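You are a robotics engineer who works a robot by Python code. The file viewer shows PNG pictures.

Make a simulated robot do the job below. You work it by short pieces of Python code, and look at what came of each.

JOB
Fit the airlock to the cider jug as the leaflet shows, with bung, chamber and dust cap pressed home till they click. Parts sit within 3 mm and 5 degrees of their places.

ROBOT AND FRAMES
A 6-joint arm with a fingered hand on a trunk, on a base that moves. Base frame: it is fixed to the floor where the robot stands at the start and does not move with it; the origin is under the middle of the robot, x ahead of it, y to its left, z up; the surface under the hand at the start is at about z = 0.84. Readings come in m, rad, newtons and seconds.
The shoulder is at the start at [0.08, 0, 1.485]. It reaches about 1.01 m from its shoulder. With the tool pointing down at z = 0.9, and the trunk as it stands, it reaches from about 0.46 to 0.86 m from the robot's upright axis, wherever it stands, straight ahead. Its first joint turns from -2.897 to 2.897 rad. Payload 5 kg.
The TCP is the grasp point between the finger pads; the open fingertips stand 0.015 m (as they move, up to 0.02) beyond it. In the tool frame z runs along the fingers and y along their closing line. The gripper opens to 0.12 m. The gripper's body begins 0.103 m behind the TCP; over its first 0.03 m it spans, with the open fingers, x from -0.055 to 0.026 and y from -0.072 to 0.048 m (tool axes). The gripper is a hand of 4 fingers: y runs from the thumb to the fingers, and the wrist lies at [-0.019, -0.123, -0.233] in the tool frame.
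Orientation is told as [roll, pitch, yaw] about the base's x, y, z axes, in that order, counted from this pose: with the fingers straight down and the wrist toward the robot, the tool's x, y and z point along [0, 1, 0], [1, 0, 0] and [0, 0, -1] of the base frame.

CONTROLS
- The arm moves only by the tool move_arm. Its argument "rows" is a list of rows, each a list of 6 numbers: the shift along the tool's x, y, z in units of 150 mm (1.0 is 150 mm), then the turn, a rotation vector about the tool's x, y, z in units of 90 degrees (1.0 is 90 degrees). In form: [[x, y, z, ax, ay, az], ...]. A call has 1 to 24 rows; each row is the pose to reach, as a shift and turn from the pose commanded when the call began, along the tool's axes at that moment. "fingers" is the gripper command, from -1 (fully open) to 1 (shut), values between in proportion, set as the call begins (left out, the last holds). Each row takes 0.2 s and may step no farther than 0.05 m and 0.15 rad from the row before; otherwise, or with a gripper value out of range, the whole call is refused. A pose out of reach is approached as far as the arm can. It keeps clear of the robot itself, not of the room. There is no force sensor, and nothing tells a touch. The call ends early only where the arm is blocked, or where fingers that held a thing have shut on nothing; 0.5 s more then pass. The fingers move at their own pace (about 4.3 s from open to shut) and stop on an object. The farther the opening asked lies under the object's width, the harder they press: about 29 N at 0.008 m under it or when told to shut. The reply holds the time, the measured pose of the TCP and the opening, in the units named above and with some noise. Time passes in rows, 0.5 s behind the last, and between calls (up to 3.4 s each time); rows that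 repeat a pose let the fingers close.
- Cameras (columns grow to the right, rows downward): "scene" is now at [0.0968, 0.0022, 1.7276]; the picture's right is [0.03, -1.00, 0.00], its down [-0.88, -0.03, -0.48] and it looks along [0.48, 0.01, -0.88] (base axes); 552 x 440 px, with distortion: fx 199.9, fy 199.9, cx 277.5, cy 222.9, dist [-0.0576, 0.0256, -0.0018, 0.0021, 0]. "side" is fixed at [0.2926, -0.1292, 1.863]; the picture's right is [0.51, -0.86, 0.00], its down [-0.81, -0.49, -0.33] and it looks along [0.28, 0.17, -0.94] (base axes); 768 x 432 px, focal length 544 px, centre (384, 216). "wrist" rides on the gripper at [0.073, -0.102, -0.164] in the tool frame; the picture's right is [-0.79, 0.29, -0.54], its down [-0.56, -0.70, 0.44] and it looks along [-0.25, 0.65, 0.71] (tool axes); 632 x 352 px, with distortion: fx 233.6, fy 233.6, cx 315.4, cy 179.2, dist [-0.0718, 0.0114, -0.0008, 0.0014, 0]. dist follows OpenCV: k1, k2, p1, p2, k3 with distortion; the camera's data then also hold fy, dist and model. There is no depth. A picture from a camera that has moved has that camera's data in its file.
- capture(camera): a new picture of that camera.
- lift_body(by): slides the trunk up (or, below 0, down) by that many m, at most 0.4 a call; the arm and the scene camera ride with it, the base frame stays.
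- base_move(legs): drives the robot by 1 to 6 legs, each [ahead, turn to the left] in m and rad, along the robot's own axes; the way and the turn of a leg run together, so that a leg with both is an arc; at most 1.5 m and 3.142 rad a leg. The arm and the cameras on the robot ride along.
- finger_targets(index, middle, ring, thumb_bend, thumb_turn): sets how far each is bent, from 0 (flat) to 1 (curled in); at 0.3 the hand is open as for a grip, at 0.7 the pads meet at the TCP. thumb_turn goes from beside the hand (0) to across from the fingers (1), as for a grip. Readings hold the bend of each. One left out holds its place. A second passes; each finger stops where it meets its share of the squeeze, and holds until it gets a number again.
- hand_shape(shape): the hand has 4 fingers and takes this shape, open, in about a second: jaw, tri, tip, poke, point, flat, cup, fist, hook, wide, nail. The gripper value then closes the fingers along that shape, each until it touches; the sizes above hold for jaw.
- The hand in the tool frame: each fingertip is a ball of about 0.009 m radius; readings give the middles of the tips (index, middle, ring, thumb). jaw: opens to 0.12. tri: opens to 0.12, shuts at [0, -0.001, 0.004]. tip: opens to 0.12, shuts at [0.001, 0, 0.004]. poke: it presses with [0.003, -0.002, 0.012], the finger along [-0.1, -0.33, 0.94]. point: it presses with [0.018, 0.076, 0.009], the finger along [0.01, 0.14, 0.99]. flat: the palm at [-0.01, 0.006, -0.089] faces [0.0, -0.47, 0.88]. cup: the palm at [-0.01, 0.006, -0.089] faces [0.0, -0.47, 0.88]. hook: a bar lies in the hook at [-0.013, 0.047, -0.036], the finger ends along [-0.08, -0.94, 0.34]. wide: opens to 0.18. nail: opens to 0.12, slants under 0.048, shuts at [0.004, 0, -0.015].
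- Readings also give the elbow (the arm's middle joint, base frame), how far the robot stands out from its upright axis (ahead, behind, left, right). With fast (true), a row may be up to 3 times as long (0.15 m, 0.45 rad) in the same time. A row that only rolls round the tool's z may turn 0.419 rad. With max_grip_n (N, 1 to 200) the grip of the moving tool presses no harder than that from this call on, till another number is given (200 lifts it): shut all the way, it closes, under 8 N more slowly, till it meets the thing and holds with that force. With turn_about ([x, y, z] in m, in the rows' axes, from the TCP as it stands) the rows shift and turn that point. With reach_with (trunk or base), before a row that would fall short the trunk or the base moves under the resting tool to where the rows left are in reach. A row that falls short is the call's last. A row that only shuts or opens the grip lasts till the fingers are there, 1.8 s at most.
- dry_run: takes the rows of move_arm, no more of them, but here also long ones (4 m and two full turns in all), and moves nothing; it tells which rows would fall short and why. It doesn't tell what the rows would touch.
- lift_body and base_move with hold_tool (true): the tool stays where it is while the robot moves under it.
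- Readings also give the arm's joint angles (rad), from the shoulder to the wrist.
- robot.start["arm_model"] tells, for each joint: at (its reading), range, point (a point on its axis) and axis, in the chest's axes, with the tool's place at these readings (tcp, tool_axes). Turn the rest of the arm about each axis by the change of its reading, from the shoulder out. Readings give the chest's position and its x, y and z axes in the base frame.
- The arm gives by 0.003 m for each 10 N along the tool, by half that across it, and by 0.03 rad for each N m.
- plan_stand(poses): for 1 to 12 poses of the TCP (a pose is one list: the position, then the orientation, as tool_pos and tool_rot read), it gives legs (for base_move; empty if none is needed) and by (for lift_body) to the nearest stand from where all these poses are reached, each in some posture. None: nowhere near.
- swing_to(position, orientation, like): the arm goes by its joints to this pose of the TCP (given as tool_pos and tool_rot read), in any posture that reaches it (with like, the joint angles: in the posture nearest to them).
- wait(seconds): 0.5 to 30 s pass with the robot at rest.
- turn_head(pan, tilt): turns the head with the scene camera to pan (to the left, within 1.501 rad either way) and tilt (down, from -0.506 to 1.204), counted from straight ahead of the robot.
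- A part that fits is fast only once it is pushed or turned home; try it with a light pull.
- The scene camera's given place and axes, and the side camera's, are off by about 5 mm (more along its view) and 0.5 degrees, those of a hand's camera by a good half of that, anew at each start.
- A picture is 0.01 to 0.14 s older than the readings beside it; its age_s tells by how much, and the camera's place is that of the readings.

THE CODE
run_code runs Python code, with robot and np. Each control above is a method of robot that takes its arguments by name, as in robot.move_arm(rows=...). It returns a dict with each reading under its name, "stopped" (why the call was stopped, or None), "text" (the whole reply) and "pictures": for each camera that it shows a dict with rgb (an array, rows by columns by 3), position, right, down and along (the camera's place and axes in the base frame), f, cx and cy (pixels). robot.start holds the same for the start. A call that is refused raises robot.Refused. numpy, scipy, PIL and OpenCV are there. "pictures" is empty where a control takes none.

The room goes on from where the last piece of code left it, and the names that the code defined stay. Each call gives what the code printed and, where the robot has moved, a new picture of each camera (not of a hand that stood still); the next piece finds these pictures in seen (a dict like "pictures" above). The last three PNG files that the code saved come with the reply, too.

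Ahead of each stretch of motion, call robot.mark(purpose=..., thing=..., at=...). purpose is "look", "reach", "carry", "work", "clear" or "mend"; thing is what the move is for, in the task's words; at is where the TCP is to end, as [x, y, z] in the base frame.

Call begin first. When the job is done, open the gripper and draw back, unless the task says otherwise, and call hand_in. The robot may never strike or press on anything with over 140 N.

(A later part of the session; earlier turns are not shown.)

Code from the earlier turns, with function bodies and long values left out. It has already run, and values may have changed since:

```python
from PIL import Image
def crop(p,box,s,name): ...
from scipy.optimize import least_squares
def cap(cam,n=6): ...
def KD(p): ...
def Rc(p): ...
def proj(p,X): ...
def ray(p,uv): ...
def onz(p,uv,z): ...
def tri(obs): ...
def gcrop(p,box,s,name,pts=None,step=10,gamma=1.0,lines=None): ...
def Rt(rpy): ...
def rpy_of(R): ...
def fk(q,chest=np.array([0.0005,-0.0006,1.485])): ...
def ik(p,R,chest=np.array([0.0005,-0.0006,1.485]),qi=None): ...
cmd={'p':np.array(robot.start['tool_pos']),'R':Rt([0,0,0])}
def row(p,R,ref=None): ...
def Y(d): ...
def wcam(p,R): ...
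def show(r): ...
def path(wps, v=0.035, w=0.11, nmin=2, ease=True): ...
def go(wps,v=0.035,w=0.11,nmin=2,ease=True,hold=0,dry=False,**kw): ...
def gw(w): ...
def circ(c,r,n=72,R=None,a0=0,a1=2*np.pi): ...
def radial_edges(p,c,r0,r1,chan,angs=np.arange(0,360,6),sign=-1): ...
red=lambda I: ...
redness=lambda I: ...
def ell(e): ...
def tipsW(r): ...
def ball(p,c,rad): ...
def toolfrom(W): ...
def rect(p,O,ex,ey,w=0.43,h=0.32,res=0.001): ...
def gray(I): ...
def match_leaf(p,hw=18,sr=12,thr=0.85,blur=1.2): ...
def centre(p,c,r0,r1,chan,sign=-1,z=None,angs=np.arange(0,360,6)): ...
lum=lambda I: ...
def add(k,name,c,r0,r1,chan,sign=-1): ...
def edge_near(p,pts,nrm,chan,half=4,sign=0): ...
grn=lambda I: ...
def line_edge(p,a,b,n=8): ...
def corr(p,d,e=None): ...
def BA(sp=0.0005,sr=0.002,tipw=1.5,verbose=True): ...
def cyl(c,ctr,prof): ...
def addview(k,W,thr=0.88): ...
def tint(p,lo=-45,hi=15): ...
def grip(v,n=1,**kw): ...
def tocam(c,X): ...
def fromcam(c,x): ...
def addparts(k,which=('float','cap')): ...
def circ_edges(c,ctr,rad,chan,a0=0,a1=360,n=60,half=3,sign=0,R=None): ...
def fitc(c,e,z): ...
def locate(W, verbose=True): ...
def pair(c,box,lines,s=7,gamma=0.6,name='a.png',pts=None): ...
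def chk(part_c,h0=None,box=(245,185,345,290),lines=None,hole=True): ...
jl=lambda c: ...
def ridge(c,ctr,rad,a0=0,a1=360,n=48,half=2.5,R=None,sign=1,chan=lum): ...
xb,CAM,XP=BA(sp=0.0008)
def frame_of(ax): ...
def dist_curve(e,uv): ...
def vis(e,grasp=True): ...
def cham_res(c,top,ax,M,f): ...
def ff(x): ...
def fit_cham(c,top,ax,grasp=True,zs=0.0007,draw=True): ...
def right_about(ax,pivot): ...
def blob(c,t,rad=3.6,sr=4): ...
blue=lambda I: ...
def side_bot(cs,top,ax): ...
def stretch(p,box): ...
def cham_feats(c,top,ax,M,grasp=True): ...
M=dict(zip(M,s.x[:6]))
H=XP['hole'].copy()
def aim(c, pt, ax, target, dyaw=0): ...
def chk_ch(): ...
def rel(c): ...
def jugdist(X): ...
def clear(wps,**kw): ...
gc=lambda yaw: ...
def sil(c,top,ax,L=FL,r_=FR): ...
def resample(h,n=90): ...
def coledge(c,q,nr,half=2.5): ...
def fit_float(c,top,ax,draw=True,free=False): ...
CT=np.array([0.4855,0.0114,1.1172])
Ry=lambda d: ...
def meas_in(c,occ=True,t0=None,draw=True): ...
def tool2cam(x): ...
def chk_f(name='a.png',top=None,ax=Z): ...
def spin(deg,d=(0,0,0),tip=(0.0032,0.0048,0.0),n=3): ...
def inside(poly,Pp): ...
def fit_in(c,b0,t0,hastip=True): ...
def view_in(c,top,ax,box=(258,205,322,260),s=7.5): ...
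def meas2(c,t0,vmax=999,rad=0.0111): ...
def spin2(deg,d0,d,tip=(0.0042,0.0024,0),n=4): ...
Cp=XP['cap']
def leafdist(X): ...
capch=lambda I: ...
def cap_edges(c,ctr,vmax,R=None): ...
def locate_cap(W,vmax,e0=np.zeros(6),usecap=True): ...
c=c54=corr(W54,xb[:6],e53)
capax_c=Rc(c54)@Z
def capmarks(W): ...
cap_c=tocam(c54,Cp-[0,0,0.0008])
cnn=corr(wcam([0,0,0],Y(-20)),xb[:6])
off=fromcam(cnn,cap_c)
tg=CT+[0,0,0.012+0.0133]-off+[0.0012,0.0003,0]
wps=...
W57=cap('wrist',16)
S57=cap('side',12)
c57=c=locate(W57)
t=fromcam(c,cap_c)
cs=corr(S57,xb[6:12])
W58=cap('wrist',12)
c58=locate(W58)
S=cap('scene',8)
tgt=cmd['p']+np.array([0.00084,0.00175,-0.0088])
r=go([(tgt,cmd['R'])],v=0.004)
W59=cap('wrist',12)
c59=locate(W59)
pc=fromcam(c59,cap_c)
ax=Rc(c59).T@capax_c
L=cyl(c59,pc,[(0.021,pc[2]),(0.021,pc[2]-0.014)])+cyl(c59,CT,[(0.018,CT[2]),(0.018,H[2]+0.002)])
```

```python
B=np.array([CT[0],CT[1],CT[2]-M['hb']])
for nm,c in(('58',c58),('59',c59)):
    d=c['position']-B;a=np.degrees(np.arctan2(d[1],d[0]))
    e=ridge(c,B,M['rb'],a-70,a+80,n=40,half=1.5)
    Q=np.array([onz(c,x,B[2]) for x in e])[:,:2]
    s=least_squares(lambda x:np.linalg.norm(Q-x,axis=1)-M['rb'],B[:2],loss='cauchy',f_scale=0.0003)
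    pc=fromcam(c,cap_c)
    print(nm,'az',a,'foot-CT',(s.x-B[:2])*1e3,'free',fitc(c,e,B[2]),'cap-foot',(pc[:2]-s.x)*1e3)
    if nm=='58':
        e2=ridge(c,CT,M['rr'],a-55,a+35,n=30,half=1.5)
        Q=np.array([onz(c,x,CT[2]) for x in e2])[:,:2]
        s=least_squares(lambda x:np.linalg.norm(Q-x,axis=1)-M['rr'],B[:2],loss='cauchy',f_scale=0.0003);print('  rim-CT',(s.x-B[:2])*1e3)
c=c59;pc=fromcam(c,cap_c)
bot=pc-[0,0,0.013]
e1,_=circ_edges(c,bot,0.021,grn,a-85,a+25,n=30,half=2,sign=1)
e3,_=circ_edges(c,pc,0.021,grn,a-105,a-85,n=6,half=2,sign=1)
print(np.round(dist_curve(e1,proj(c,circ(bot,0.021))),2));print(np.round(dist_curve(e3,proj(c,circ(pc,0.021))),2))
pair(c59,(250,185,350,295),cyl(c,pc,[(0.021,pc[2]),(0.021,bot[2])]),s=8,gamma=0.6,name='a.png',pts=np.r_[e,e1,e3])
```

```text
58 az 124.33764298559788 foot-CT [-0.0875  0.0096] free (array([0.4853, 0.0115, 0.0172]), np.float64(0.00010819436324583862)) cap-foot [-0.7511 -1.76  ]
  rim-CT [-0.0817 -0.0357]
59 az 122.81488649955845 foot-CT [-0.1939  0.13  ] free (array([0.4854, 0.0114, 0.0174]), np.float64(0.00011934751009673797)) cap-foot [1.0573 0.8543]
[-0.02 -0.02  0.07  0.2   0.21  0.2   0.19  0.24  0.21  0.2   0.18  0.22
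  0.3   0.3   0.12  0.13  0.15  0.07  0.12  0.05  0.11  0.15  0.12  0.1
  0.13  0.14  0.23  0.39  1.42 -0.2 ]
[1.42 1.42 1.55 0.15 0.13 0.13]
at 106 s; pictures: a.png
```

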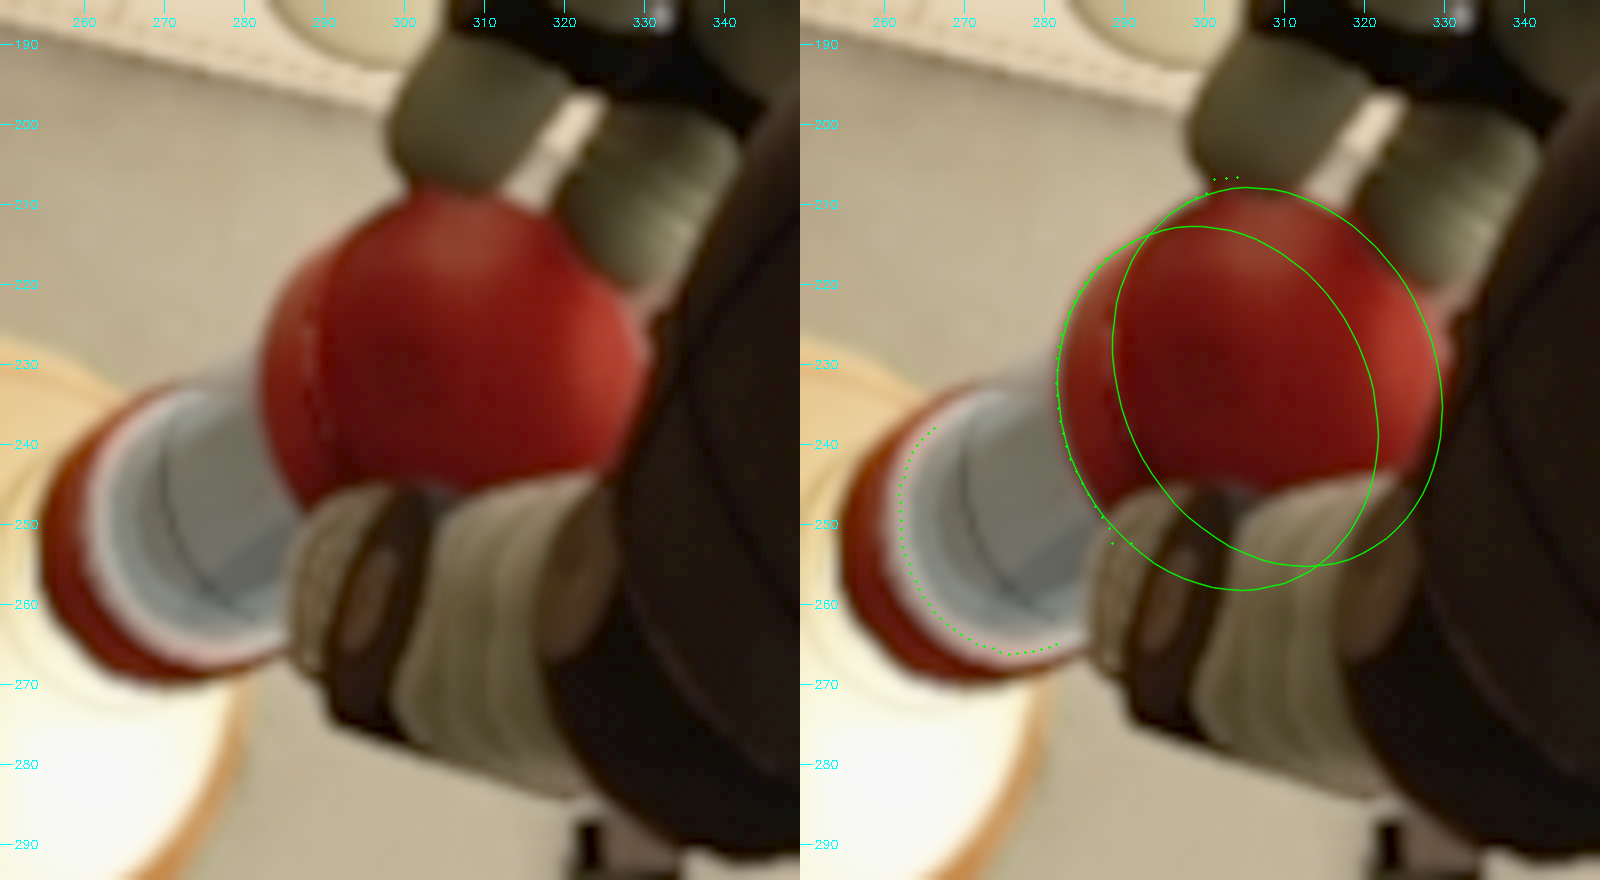

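```python
def capstate(name='a.png'):
    W=cap('wrist',12);c=locate(W);capmarks(W)
    pc=fromcam(c,cap_c);ax=Rc(c).T@capax_c
    d=c['position']-B;a=np.degrees(np.arctan2(d[1],d[0]))
    e=ridge(c,B,M['rb'],a-70,a+70,n=40,half=1.5)
    Q=np.array([onz(c,x,B[2]) for x in e])[:,:2]
    s=least_squares(lambda x:np.linalg.norm(Q-x,axis=1)-M['rb'],B[:2],loss='cauchy',f_scale=0.0003)
    print('cap-CT',(pc-CT)*1e3,'axis',ax,'foot-CT',(s.x-B[:2])*1e3,'cap-cmd',(pc-cmd['p'])*1e3)
    R=frame_of(ax);bot=pc-ax*0.013
    e1,_=circ_edges(c,bot,0.021,grn,a-85,a+10,n=12,half=3,sign=1,R=R)
    print('skirt',np.round(dist_curve(e1,proj(c,circ(bot,0.021,R=R))),2))
    pair(c,(250,185,350,295),[proj(c,circ(pc,0.021,R=R)),proj(c,circ(bot,0.021,R=R))],s=8,gamma=0.6,name=name,pts=np.r_[e,e1])
    return W,c
p0=cmd['p'].copy()
r=go([(p0+[-0.0006,-0.0005,-0.0025],cmd['R']),(p0+[-0.0006,-0.0005,-0.0053],cmd['R'])],v=0.002)
W60,c60=capstate()
```

```text
stopped None | pos [0.4877, 0.0135, 1.1329] rot [0.0, 0.002, -0.351] w 0.0324 | cmd [0.4884 0.0134 1.1322] [ 0.      0.     -0.3491]
   tips [[0.0111, 0.0231, 0.0047], [-0.0123, 0.0247, 0.0052], [-0.0327, -0.0043, -0.0782], [0.0, -0.0281, 0.0044]] q [-0.131, -0.033, 0.0, 2.405, -0.288, -1.775, 0.335] chest [0.0004, -0.0005, 1.5574] t 107.1
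locate 24 [-0.0007 -0.0002  0.0002  0.0002  0.0005 -0.0004] 0.0711561632047572
top-left 289.49 skirt-left 281.86 right 327.77
cap-CT [ 0.568   0.9474 12.7752] axis [-0.0016 -0.0057  1.    ] foot-CT [0.0725 0.0758] cap-cmd [-2.2865 -1.065  -2.2001]
skirt [-0.1  -0.11  0.22  0.34  0.21  0.21  0.15  0.21  0.06  0.12  0.05  0.14]
at 107 s; pictures: scene, wrist, side, a.png
```

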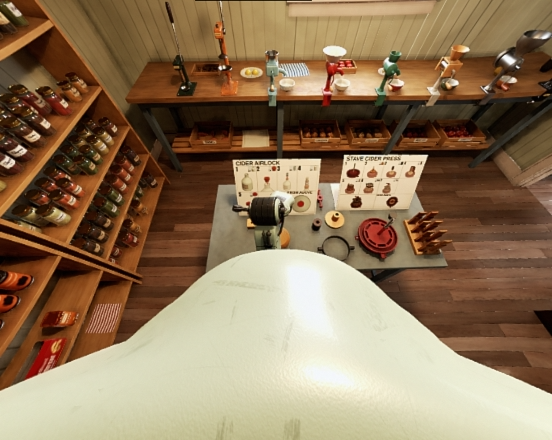

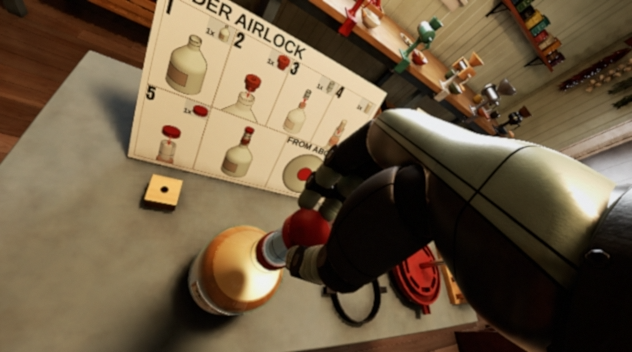

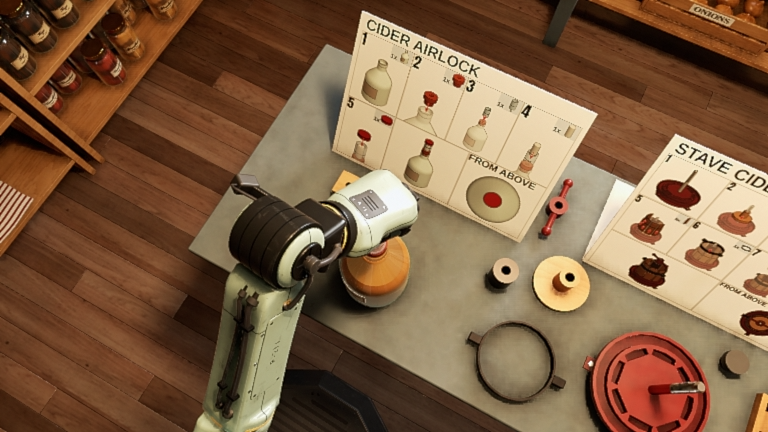

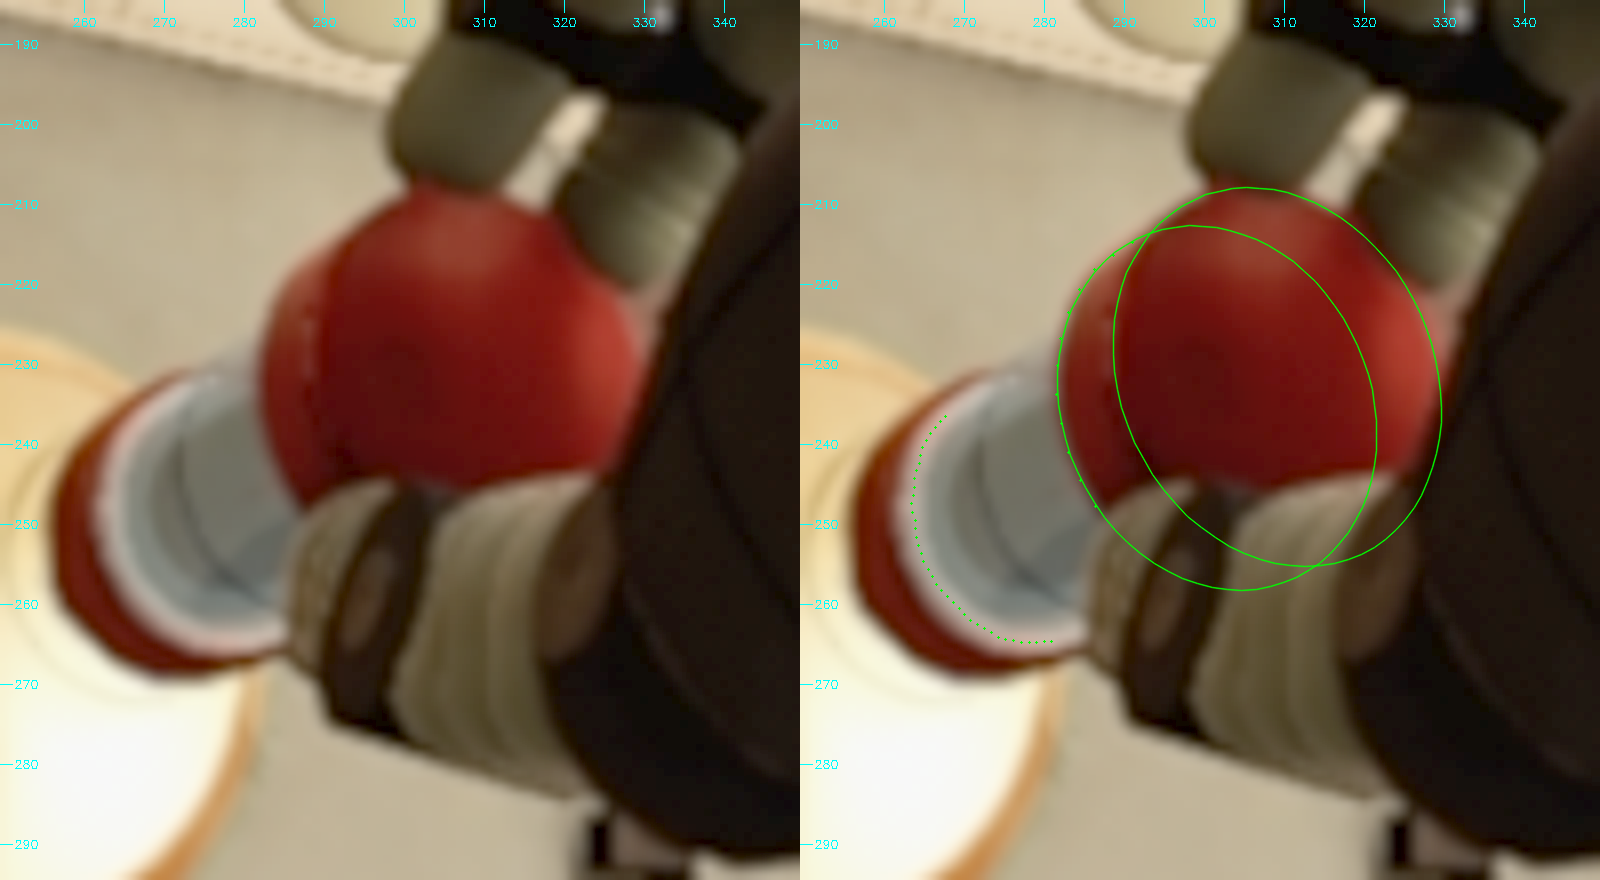

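```python
p0=cmd['p'].copy()
r=go([(p0+[-0.0006,-0.0009,0.0],cmd['R']),(p0+[-0.0006,-0.0009,-0.0008],cmd['R'])],v=0.002)
W61,c61=capstate()
```

```text
stopped None | pos [0.4867, 0.0127, 1.131] rot [0.0, 0.002, -0.351] w 0.0324 | cmd [0.4878 0.0125 1.1314] [ 0.      0.     -0.3491]
   tips [[0.0111, 0.0231, 0.0047], [-0.0123, 0.0247, 0.0052], [-0.0327, -0.0043, -0.0782], [0.0, -0.0281, 0.0044]] q [-0.127, -0.038, 0.0, 2.407, -0.286, -1.772, 0.333] chest [0.0003, -0.0005, 1.5574] t 107.5
locate 24 [ 0.0001  0.0003 -0.0006  0.0011  0.0009 -0.0003] 0.06980216763837817
top-left 289.55 skirt-left 281.94 right 328.13
cap-CT [-0.4854 -0.199  11.7415] axis [-0.0007 -0.0068  1.    ] foot-CT [-0.084 -0.643] cap-cmd [-2.7399 -1.3114 -2.4338]
skirt [-0.19 -0.19 -0.1   0.02  0.1   0.13  0.2   0.03  0.04  0.1  -0.05  0.12]
at 108 s; pictures: scene, wrist, side, a.png
```

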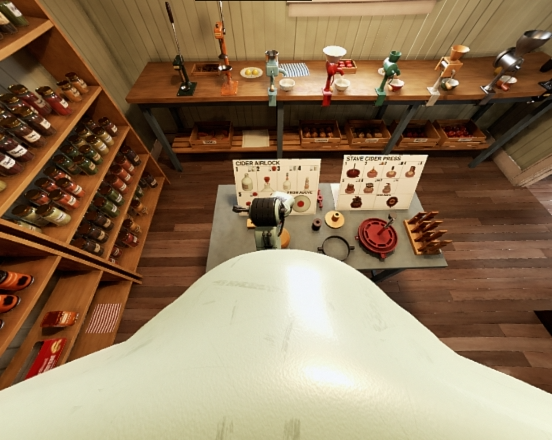

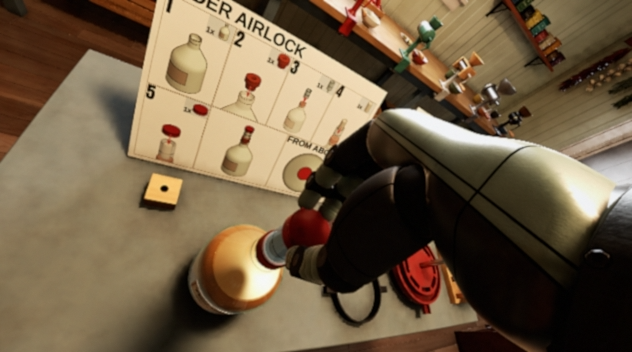

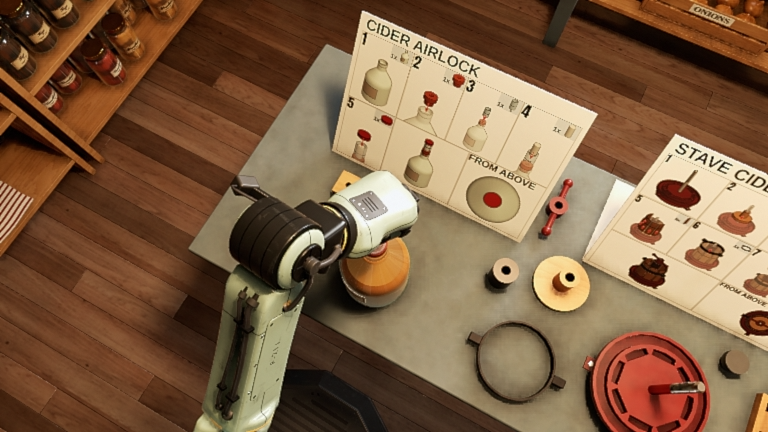

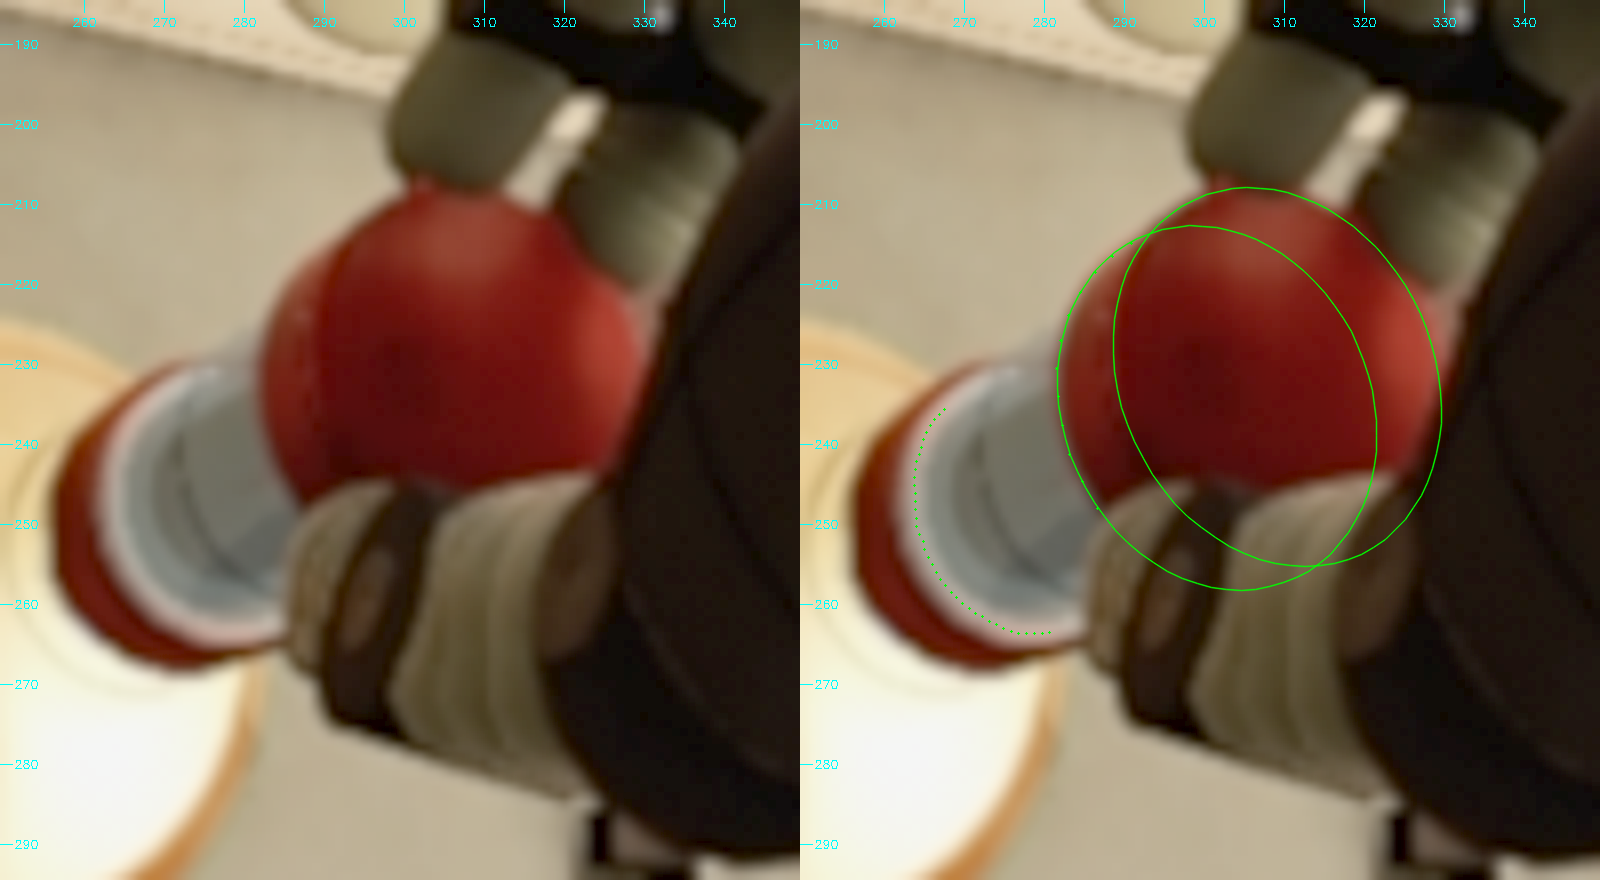

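```python
p0=cmd['p'].copy()
r=go([(p0+[0.0002,0.0,-0.004],cmd['R'])],v=0.0015)
W62,c62=capstate()
```

```text
stopped None | pos [0.4872, 0.0117, 1.1269] rot [0.0, 0.002, -0.351] w 0.0324 | cmd [0.488  0.0125 1.1274] [ 0.      0.     -0.3491]
   tips [[0.0111, 0.0231, 0.0047], [-0.0123, 0.0247, 0.0052], [-0.0327, -0.0043, -0.0782], [0.0, -0.0281, 0.0044]] q [-0.126, -0.047, 0.0, 2.4, -0.284, -1.756, 0.339] chest [0.0003, -0.0005, 1.5574] t 108.6
locate 23 [-0.0009 -0.0003  0.0006 -0.0026 -0.0002 -0.0017] 0.06202206029594608
top-left 288.72 skirt-left 281.82 right 327.61
cap-CT [-0.6756 -0.4214  6.827 ] axis [-0.0022 -0.0059  1.    ] foot-CT [-0.0097 -0.0253] cap-cmd [-3.1301 -1.5338 -3.3483]
skirt [0.01 0.08 0.31 0.4  0.42 0.32 0.22 0.21 0.06 0.13 0.11 0.24]
at 109 s; pictures: scene, wrist, side, a.png
```

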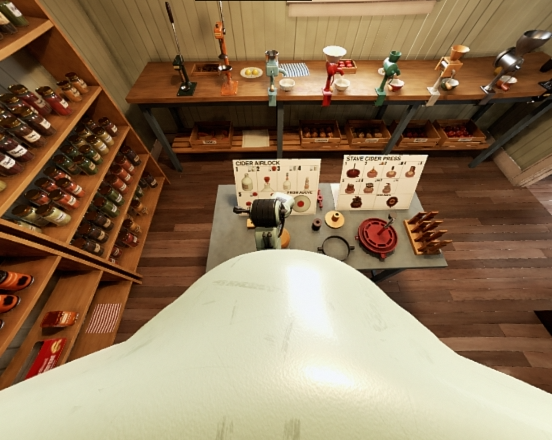

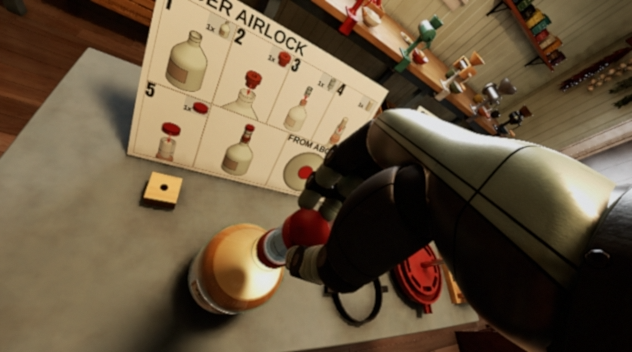

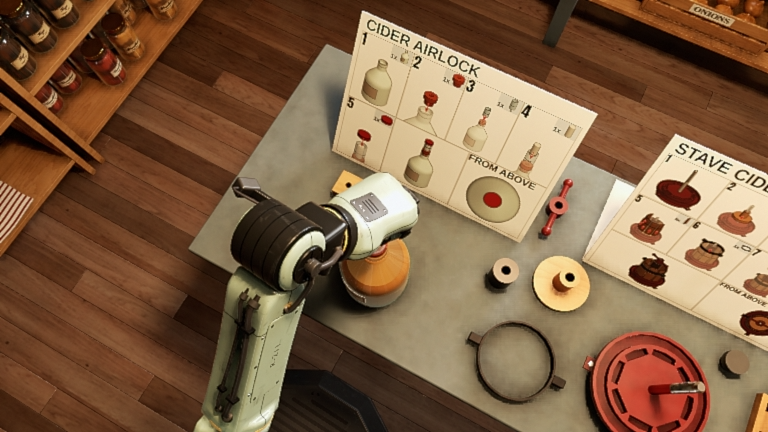

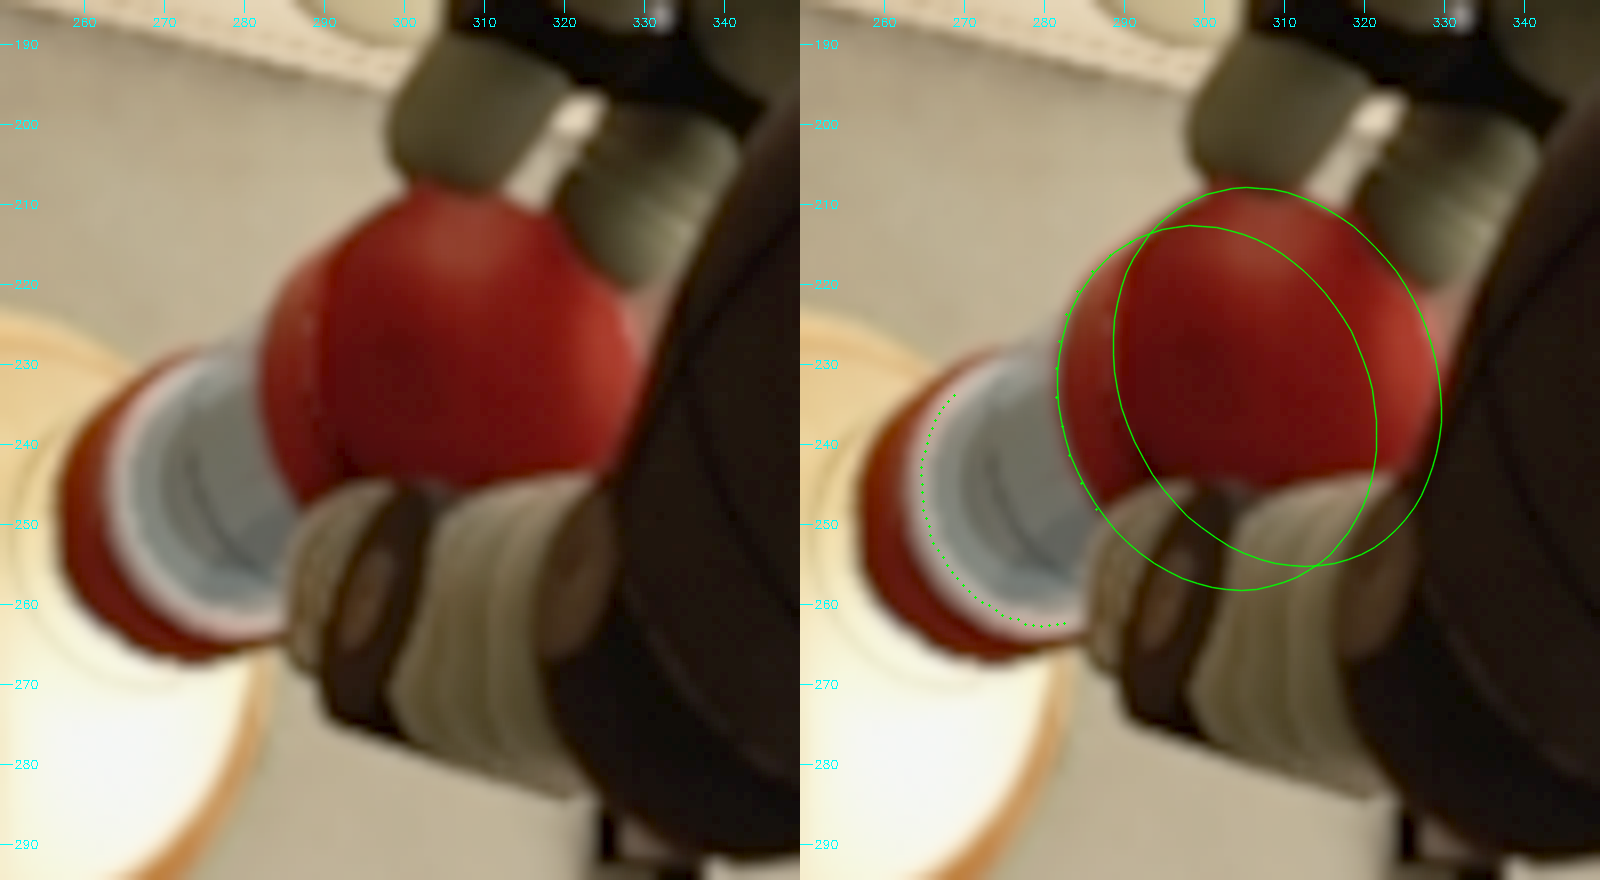

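```python
p0=cmd['p'].copy();tgt=p0+[0.0003,0.0002,-0.0092]
robot.mark(purpose='work',thing='dust cap',at=[float(x) for x in tgt])
r=go([(tgt,cmd['R'])],v=0.0015)
W63,c63=capstate()
```

```text
stopped None | pos [0.4889, 0.0136, 1.121] rot [0.002, 0.0, -0.351] w 0.0329 | cmd [0.4883 0.0127 1.1182] [ 0.      0.     -0.3491]
   tips [[0.0111, 0.0231, 0.0047], [-0.0123, 0.0247, 0.0052], [-0.0327, -0.0043, -0.0782], [0.0003, -0.0284, 0.004]] q [-0.126, -0.056, 0.0, 2.386, -0.283, -1.733, 0.346] chest [-0.0003, 0.0001, 1.5578] t 110.4
locate 23 [-0.0009 -0.0002  0.0004 -0.0011 -0.0003  0.0001] 0.09572565620720146
top-left 289.59 skirt-left 282.53 right 328.79
cap-CT [-0.0192 -0.1154  1.2217] axis [-0.0044 -0.0068  1.    ] foot-CT [0.1572 0.0484] cap-cmd [-2.7737 -1.4278  0.2464]
skirt [-0.33 -0.22 -0.29 -0.32 -0.26 -0.39 -0.47 -0.59 -0.58 -0.58 -0.57 -0.46]
at 110 s; pictures: scene, wrist, side, a.png
```

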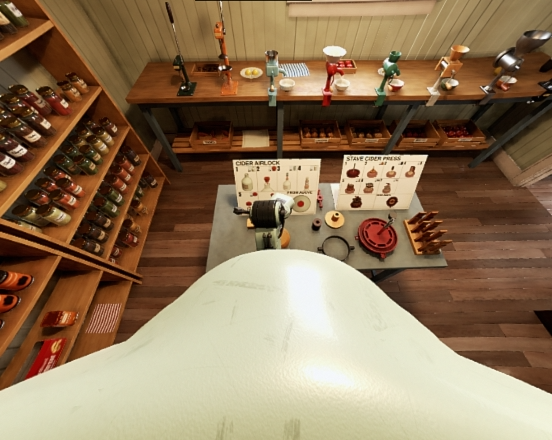

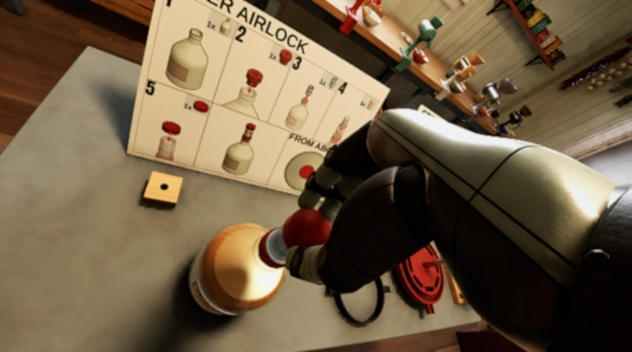

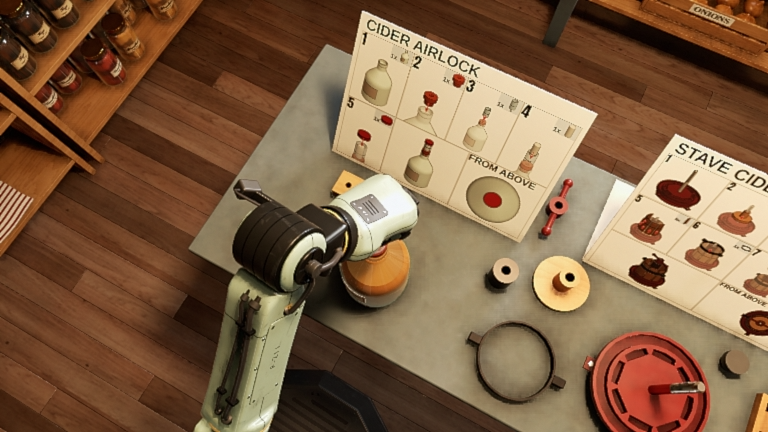

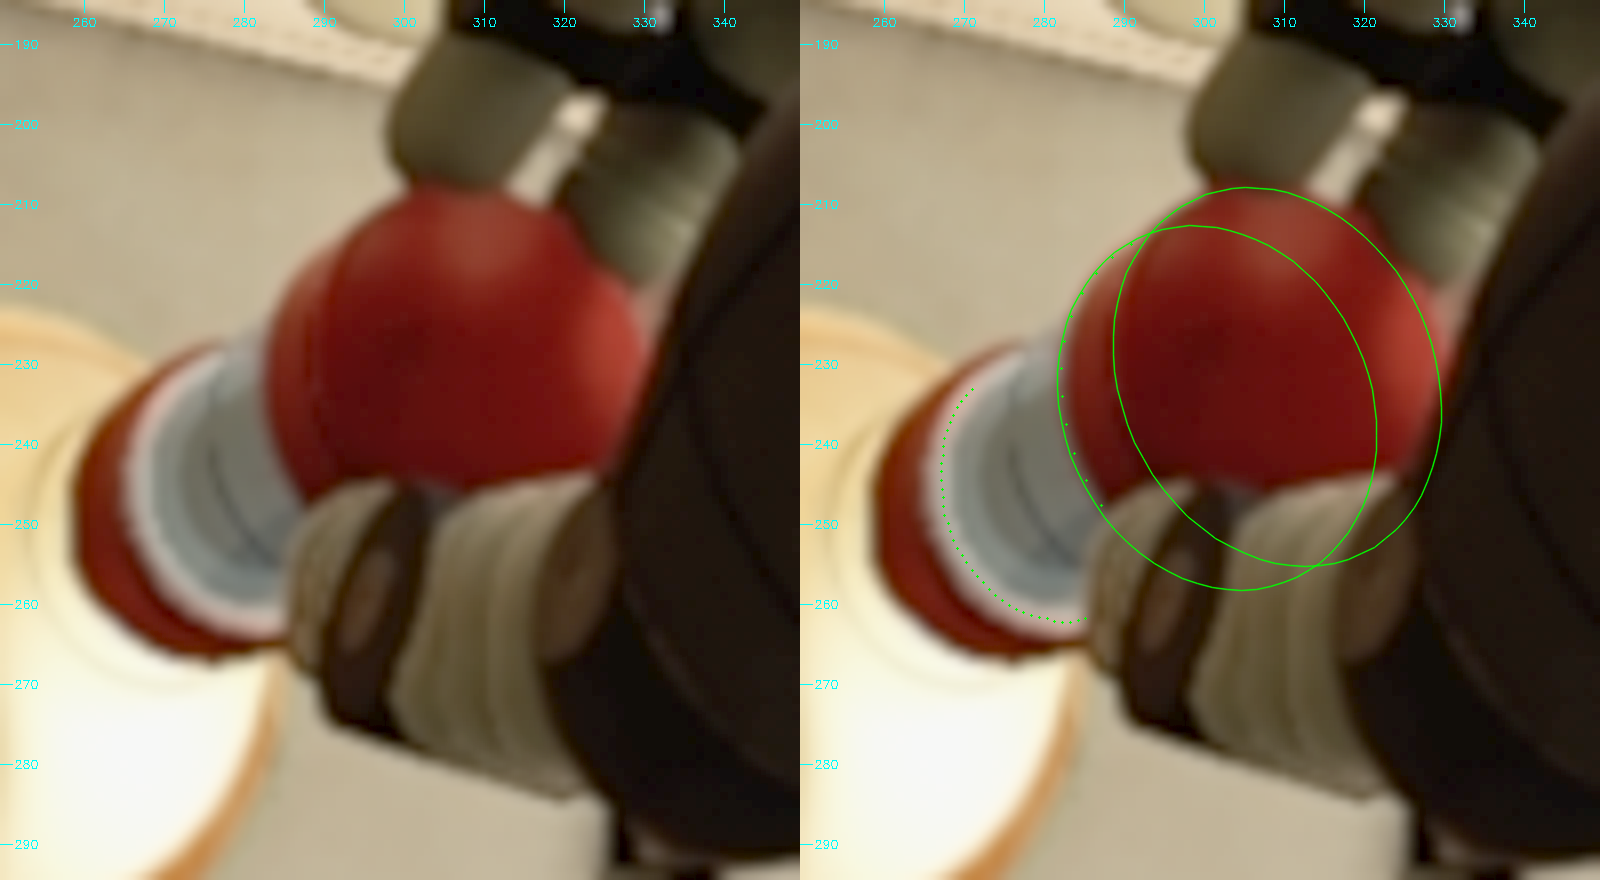

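```python
p0=cmd['p'].copy();tgt=p0+[0,0,-0.004]
robot.mark(purpose='work',thing='dust cap',at=[float(x) for x in tgt])
r=go([(tgt,cmd['R'])],v=0.0015)
W64,c64=capstate()
```

```text
stopped None | pos [0.4884, 0.0117, 1.1187] rot [0.005, -0.004, -0.351] w 0.0333 | cmd [0.4883 0.0127 1.1142] [ 0.      0.     -0.3491]
   tips [[0.0111, 0.0231, 0.0047], [-0.0123, 0.0247, 0.0052], [-0.0327, -0.0043, -0.0782], [0.0008, -0.0279, 0.0025]] q [-0.126, -0.061, 0.0, 2.384, -0.283, -1.723, 0.349] chest [-0.0005, -0.0002, 1.5578] t 111.3
locate 23 [-0.     -0.0005  0.0007 -0.0031 -0.0009 -0.0004] 0.0627167647156189
top-left 288.49 skirt-left 282.79 right 329.02
cap-CT [-0.0713 -0.1037 -0.6052] axis [-0.0074 -0.007   0.9999] foot-CT [-0.0424  0.2241] cap-cmd [-2.8258 -1.4161  2.4195]
skirt [ 0.07 -0.1  -0.22 -0.37 -0.38 -0.67 -0.7  -0.86 -0.97 -0.98 -1.08 -0.69]
at 111 s; pictures: scene, wrist, side, a.png
```

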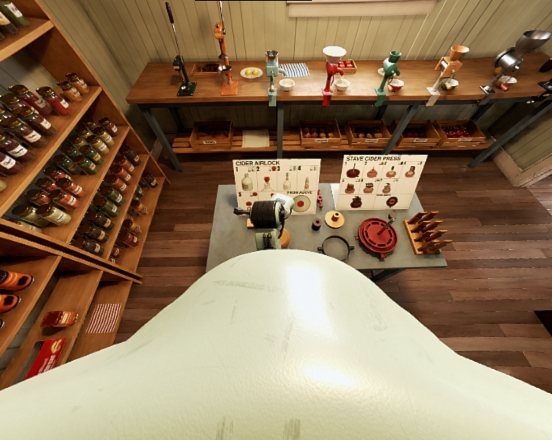

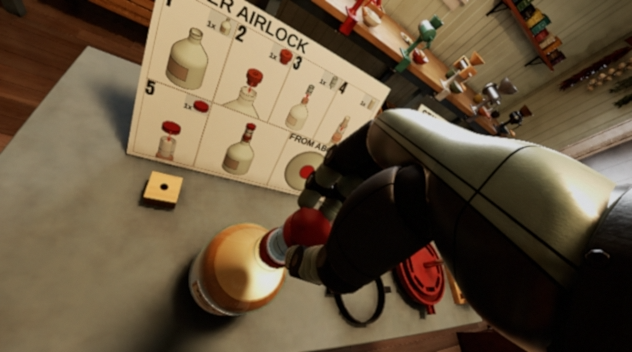

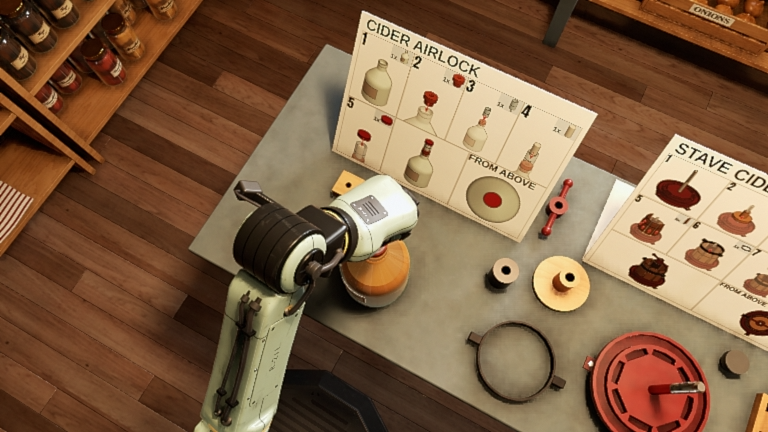

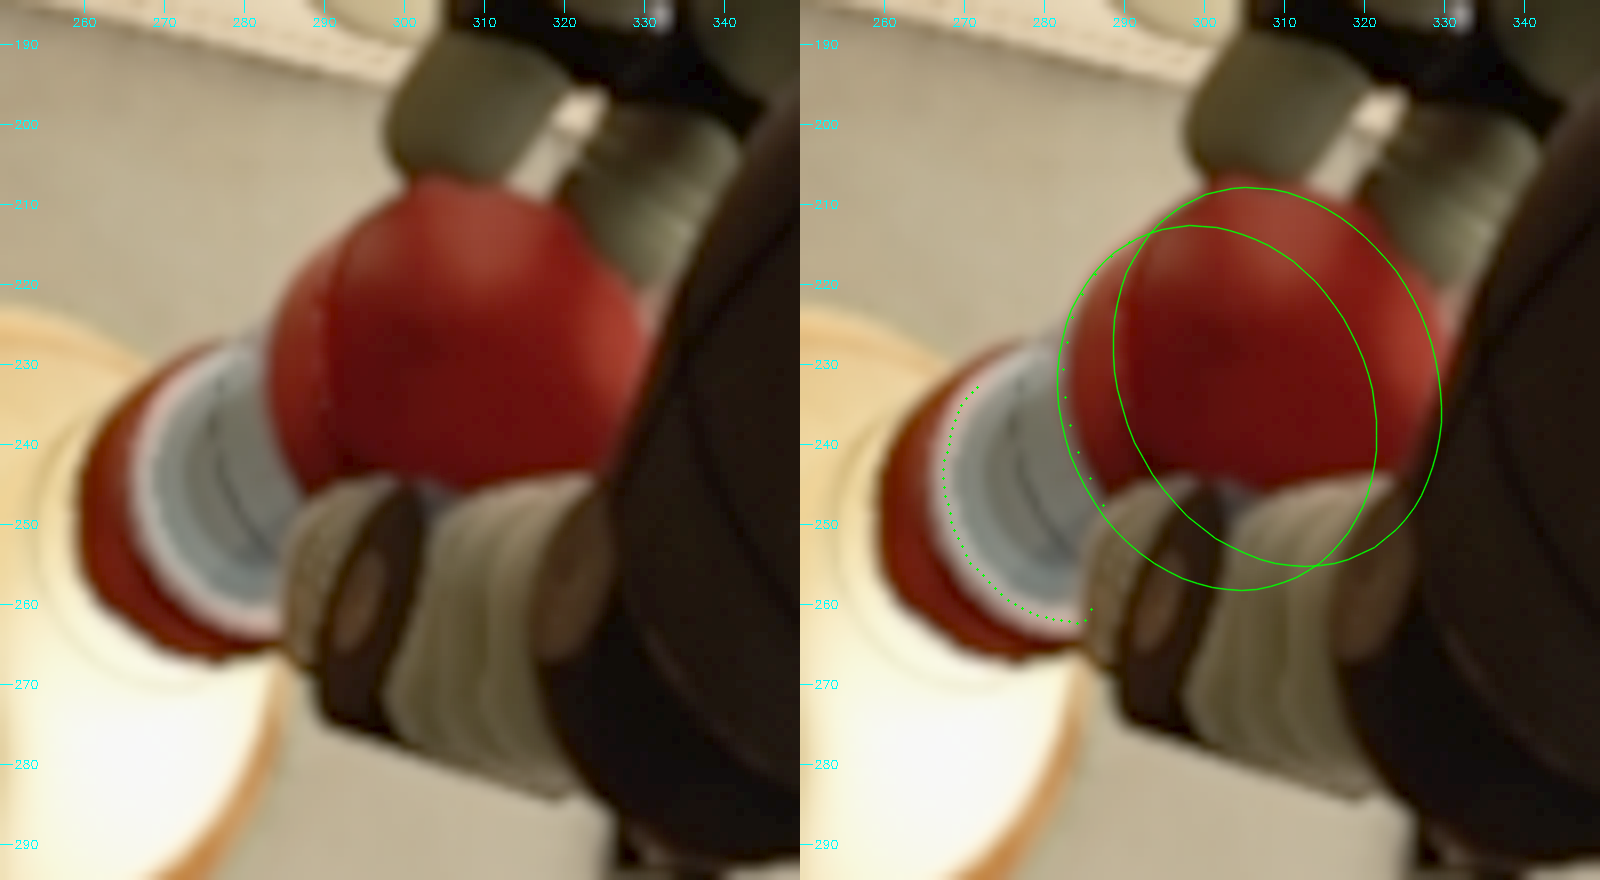

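```python
def capz(c,z0=0.002):
    d=c['position']-CT;a=np.degrees(np.arctan2(d[1],d[0]));t=np.array([-np.sin(np.radians(a)),np.cos(np.radians(a)),0])
    bot=CT+[0,0,z0-0.013]
    e,_=circ_edges(c,bot,0.021,grn,a-80,a+5,n=30,half=3,sign=1)
    s=least_squares(lambda x:dist_curve(e,proj(c,circ(CT+[0,0,x[0]*1e-3-0.013]+t*x[1]*1e-3,0.021))),[z0*1e3,0],loss='soft_l1',f_scale=0.2)
    return s.x
for n,c,z in((62,c62,.007),(63,c63,.002),(64,c64,.002)): print(n,'top over rim, sideways (mm)',capz(c,z))
tgt=cmd['p'].copy();tgt[2]=1.1235
robot.mark(purpose='work',thing='dust cap',at=[float(x) for x in tgt])
r=go([(tgt,cmd['R'])],v=0.002)
W65,c65=capstate();print(65,capz(c65))
```

```text
62 top over rim, sideways (mm) [6.5971 0.4736]
63 top over rim, sideways (mm) [2.3062 0.0998]
64 top over rim, sideways (mm) [ 1.1644 -0.0657]
stopped None | pos [0.4875, 0.0132, 1.122] rot [-0.001, 0.001, -0.351] w 0.0334 | cmd [0.4883 0.0127 1.1235] [ 0.      0.     -0.3491]
   tips [[0.0116, 0.0227, 0.0039], [-0.0123, 0.0247, 0.0052], [-0.0327, -0.0043, -0.0782], [0.0008, -0.0279, 0.0025]] q [-0.126, -0.056, 0.0, 2.391, -0.283, -1.74, 0.342] chest [0.0009, -0.0005, 1.5568] t 112.6
locate 23 [ 0.0001  0.      0.0001 -0.0006 -0.0005  0.0012] 0.0802547167897498
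top-left 288.41 skirt-left 281.67 right 328.59
cap-CT [-0.3651 -0.9196  1.3086] axis [-0.0018 -0.0066  1.    ] foot-CT [-0.4196 -0.0213] cap-cmd [-3.1197 -2.2321 -4.9914]
skirt [0.19 0.22 0.48 0.52 0.53 0.5  0.34 0.24 0.24 0.2  0.13 0.47]
65 [1.9822 0.4243]
at 113 s; pictures: scene, wrist, side, a.png
```

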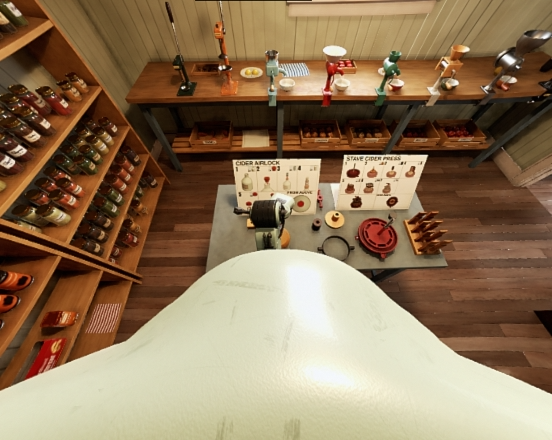

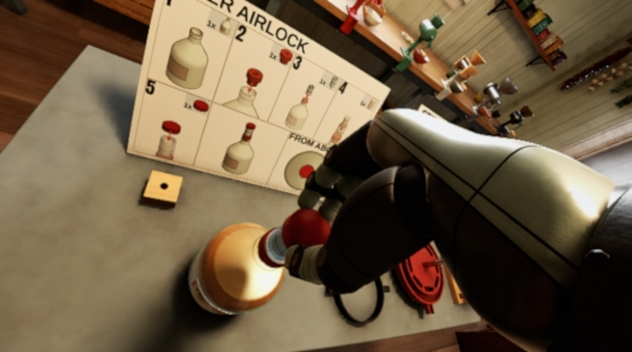

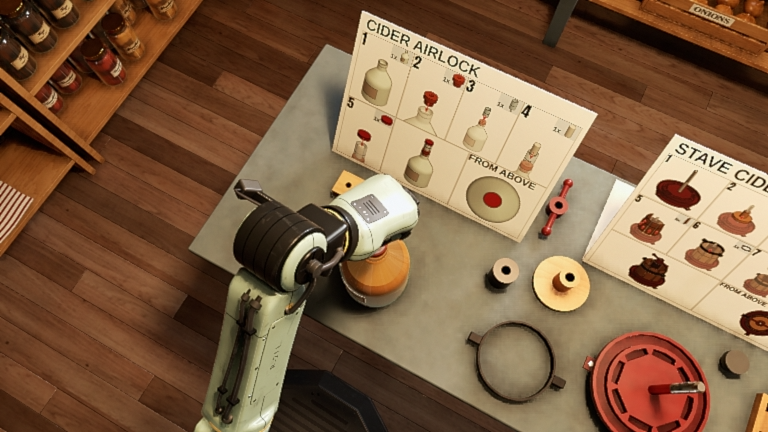

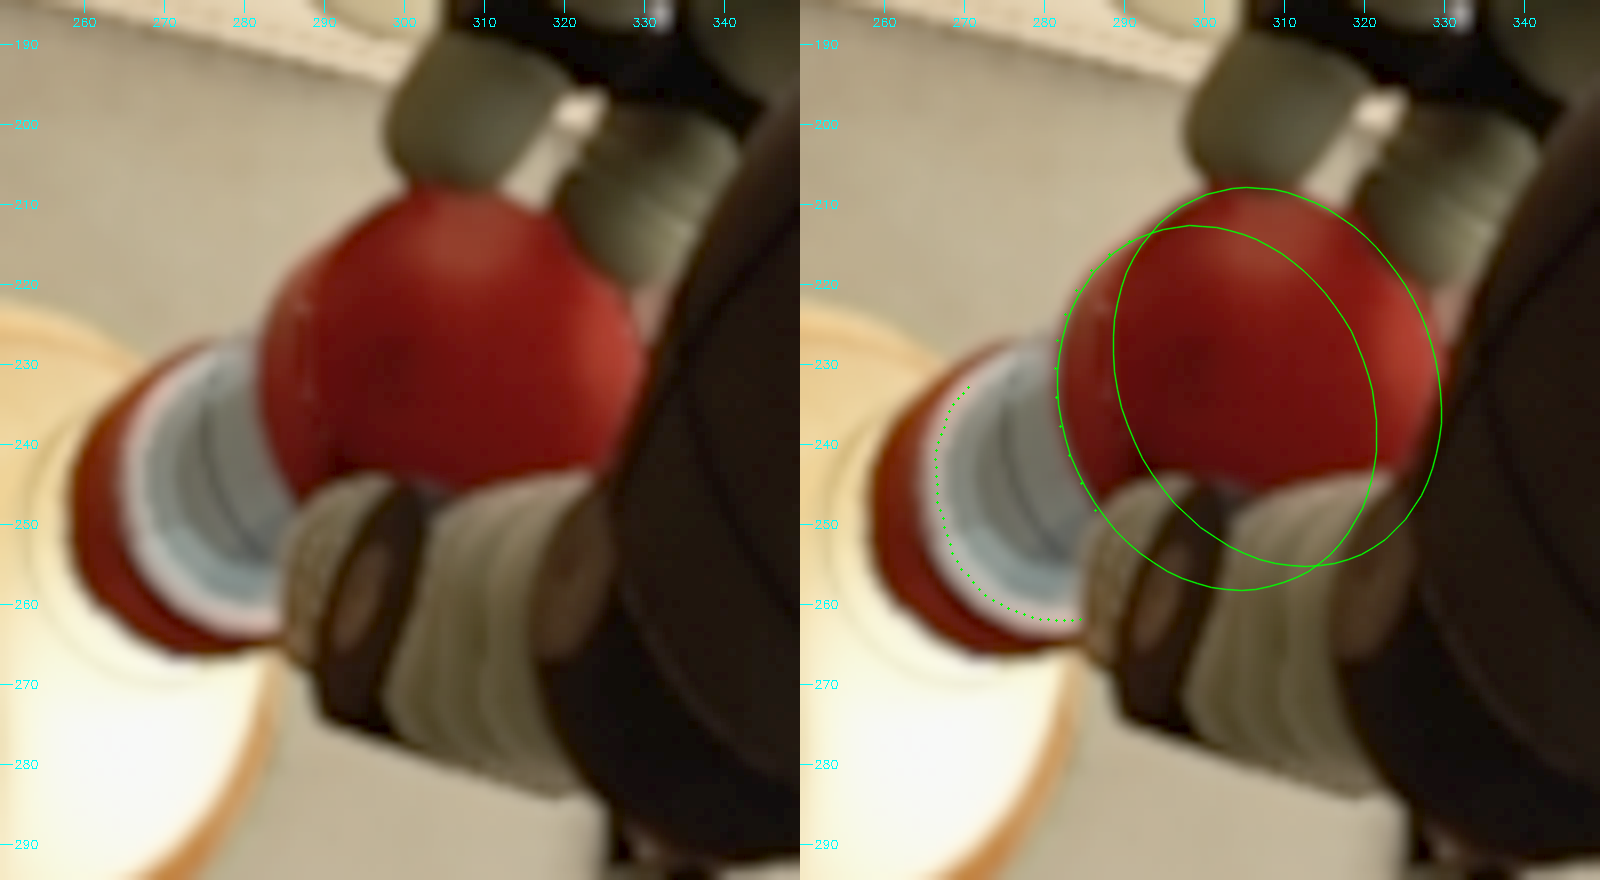

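```python
p0=cmd['p'].copy()
robot.mark(purpose='clear',thing='dust cap',at=[float(p0[0]),float(p0[1]),1.165])
r=grip(gw(0.062))
r=go([(np.array([p0[0],p0[1],1.165]),cmd['R'])],v=0.012)
W66=cap('wrist',12);c66=locate(W66);print(capz(c66))
L=cyl(c66,CT,[(0.021,CT[2]+0.002),(0.021,CT[2]-0.011),(M['rb'],B[2])])
u=proj(c66,CT-[0,0,0.02]).ravel();box=(int(u[0]-50),int(u[1]-55),int(u[0]+50),int(u[1]+55))
pair(c66,box,L,s=8,gamma=0.6,name='a.png')
```

```text
stopped None | pos [0.4872, 0.0126, 1.1226] rot [-0.001, 0.001, -0.351] w 0.0616 | cmd [0.4883 0.0127 1.1235] [ 0.      0.     -0.3491]
   tips [[0.0115, 0.0384, 0.0043], [-0.0111, 0.0395, 0.0039], [-0.0323, -0.008, -0.0669], [0.0, -0.0408, 0.0039]] q [-0.126, -0.054, 0.0, 2.391, -0.283, -1.742, 0.342] chest [0.0006, -0.0005, 1.5569] t 114.3
stopped None | pos [0.4887, 0.0145, 1.164] rot [-0.001, 0.0, -0.351] w 0.0617 | cmd [0.4883 0.0127 1.165 ] [ 0.      0.     -0.3491]
   tips [[0.0115, 0.0384, 0.0043], [-0.0111, 0.0395, 0.0039], [-0.0323, -0.008, -0.0669], [0.0, -0.0408, 0.0039]] q [-0.129, 0.03, 0.0, 2.457, -0.297, -1.885, 0.3] chest [0.0008, -0.0005, 1.5569] t 115.7
locate 25 [-0.0005  0.0001  0.0005 -0.0001  0.0002 -0.0005] 0.1096061943885996
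[1.6858 0.3108]
at 116 s; pictures: scene, wrist, side, a.png
```

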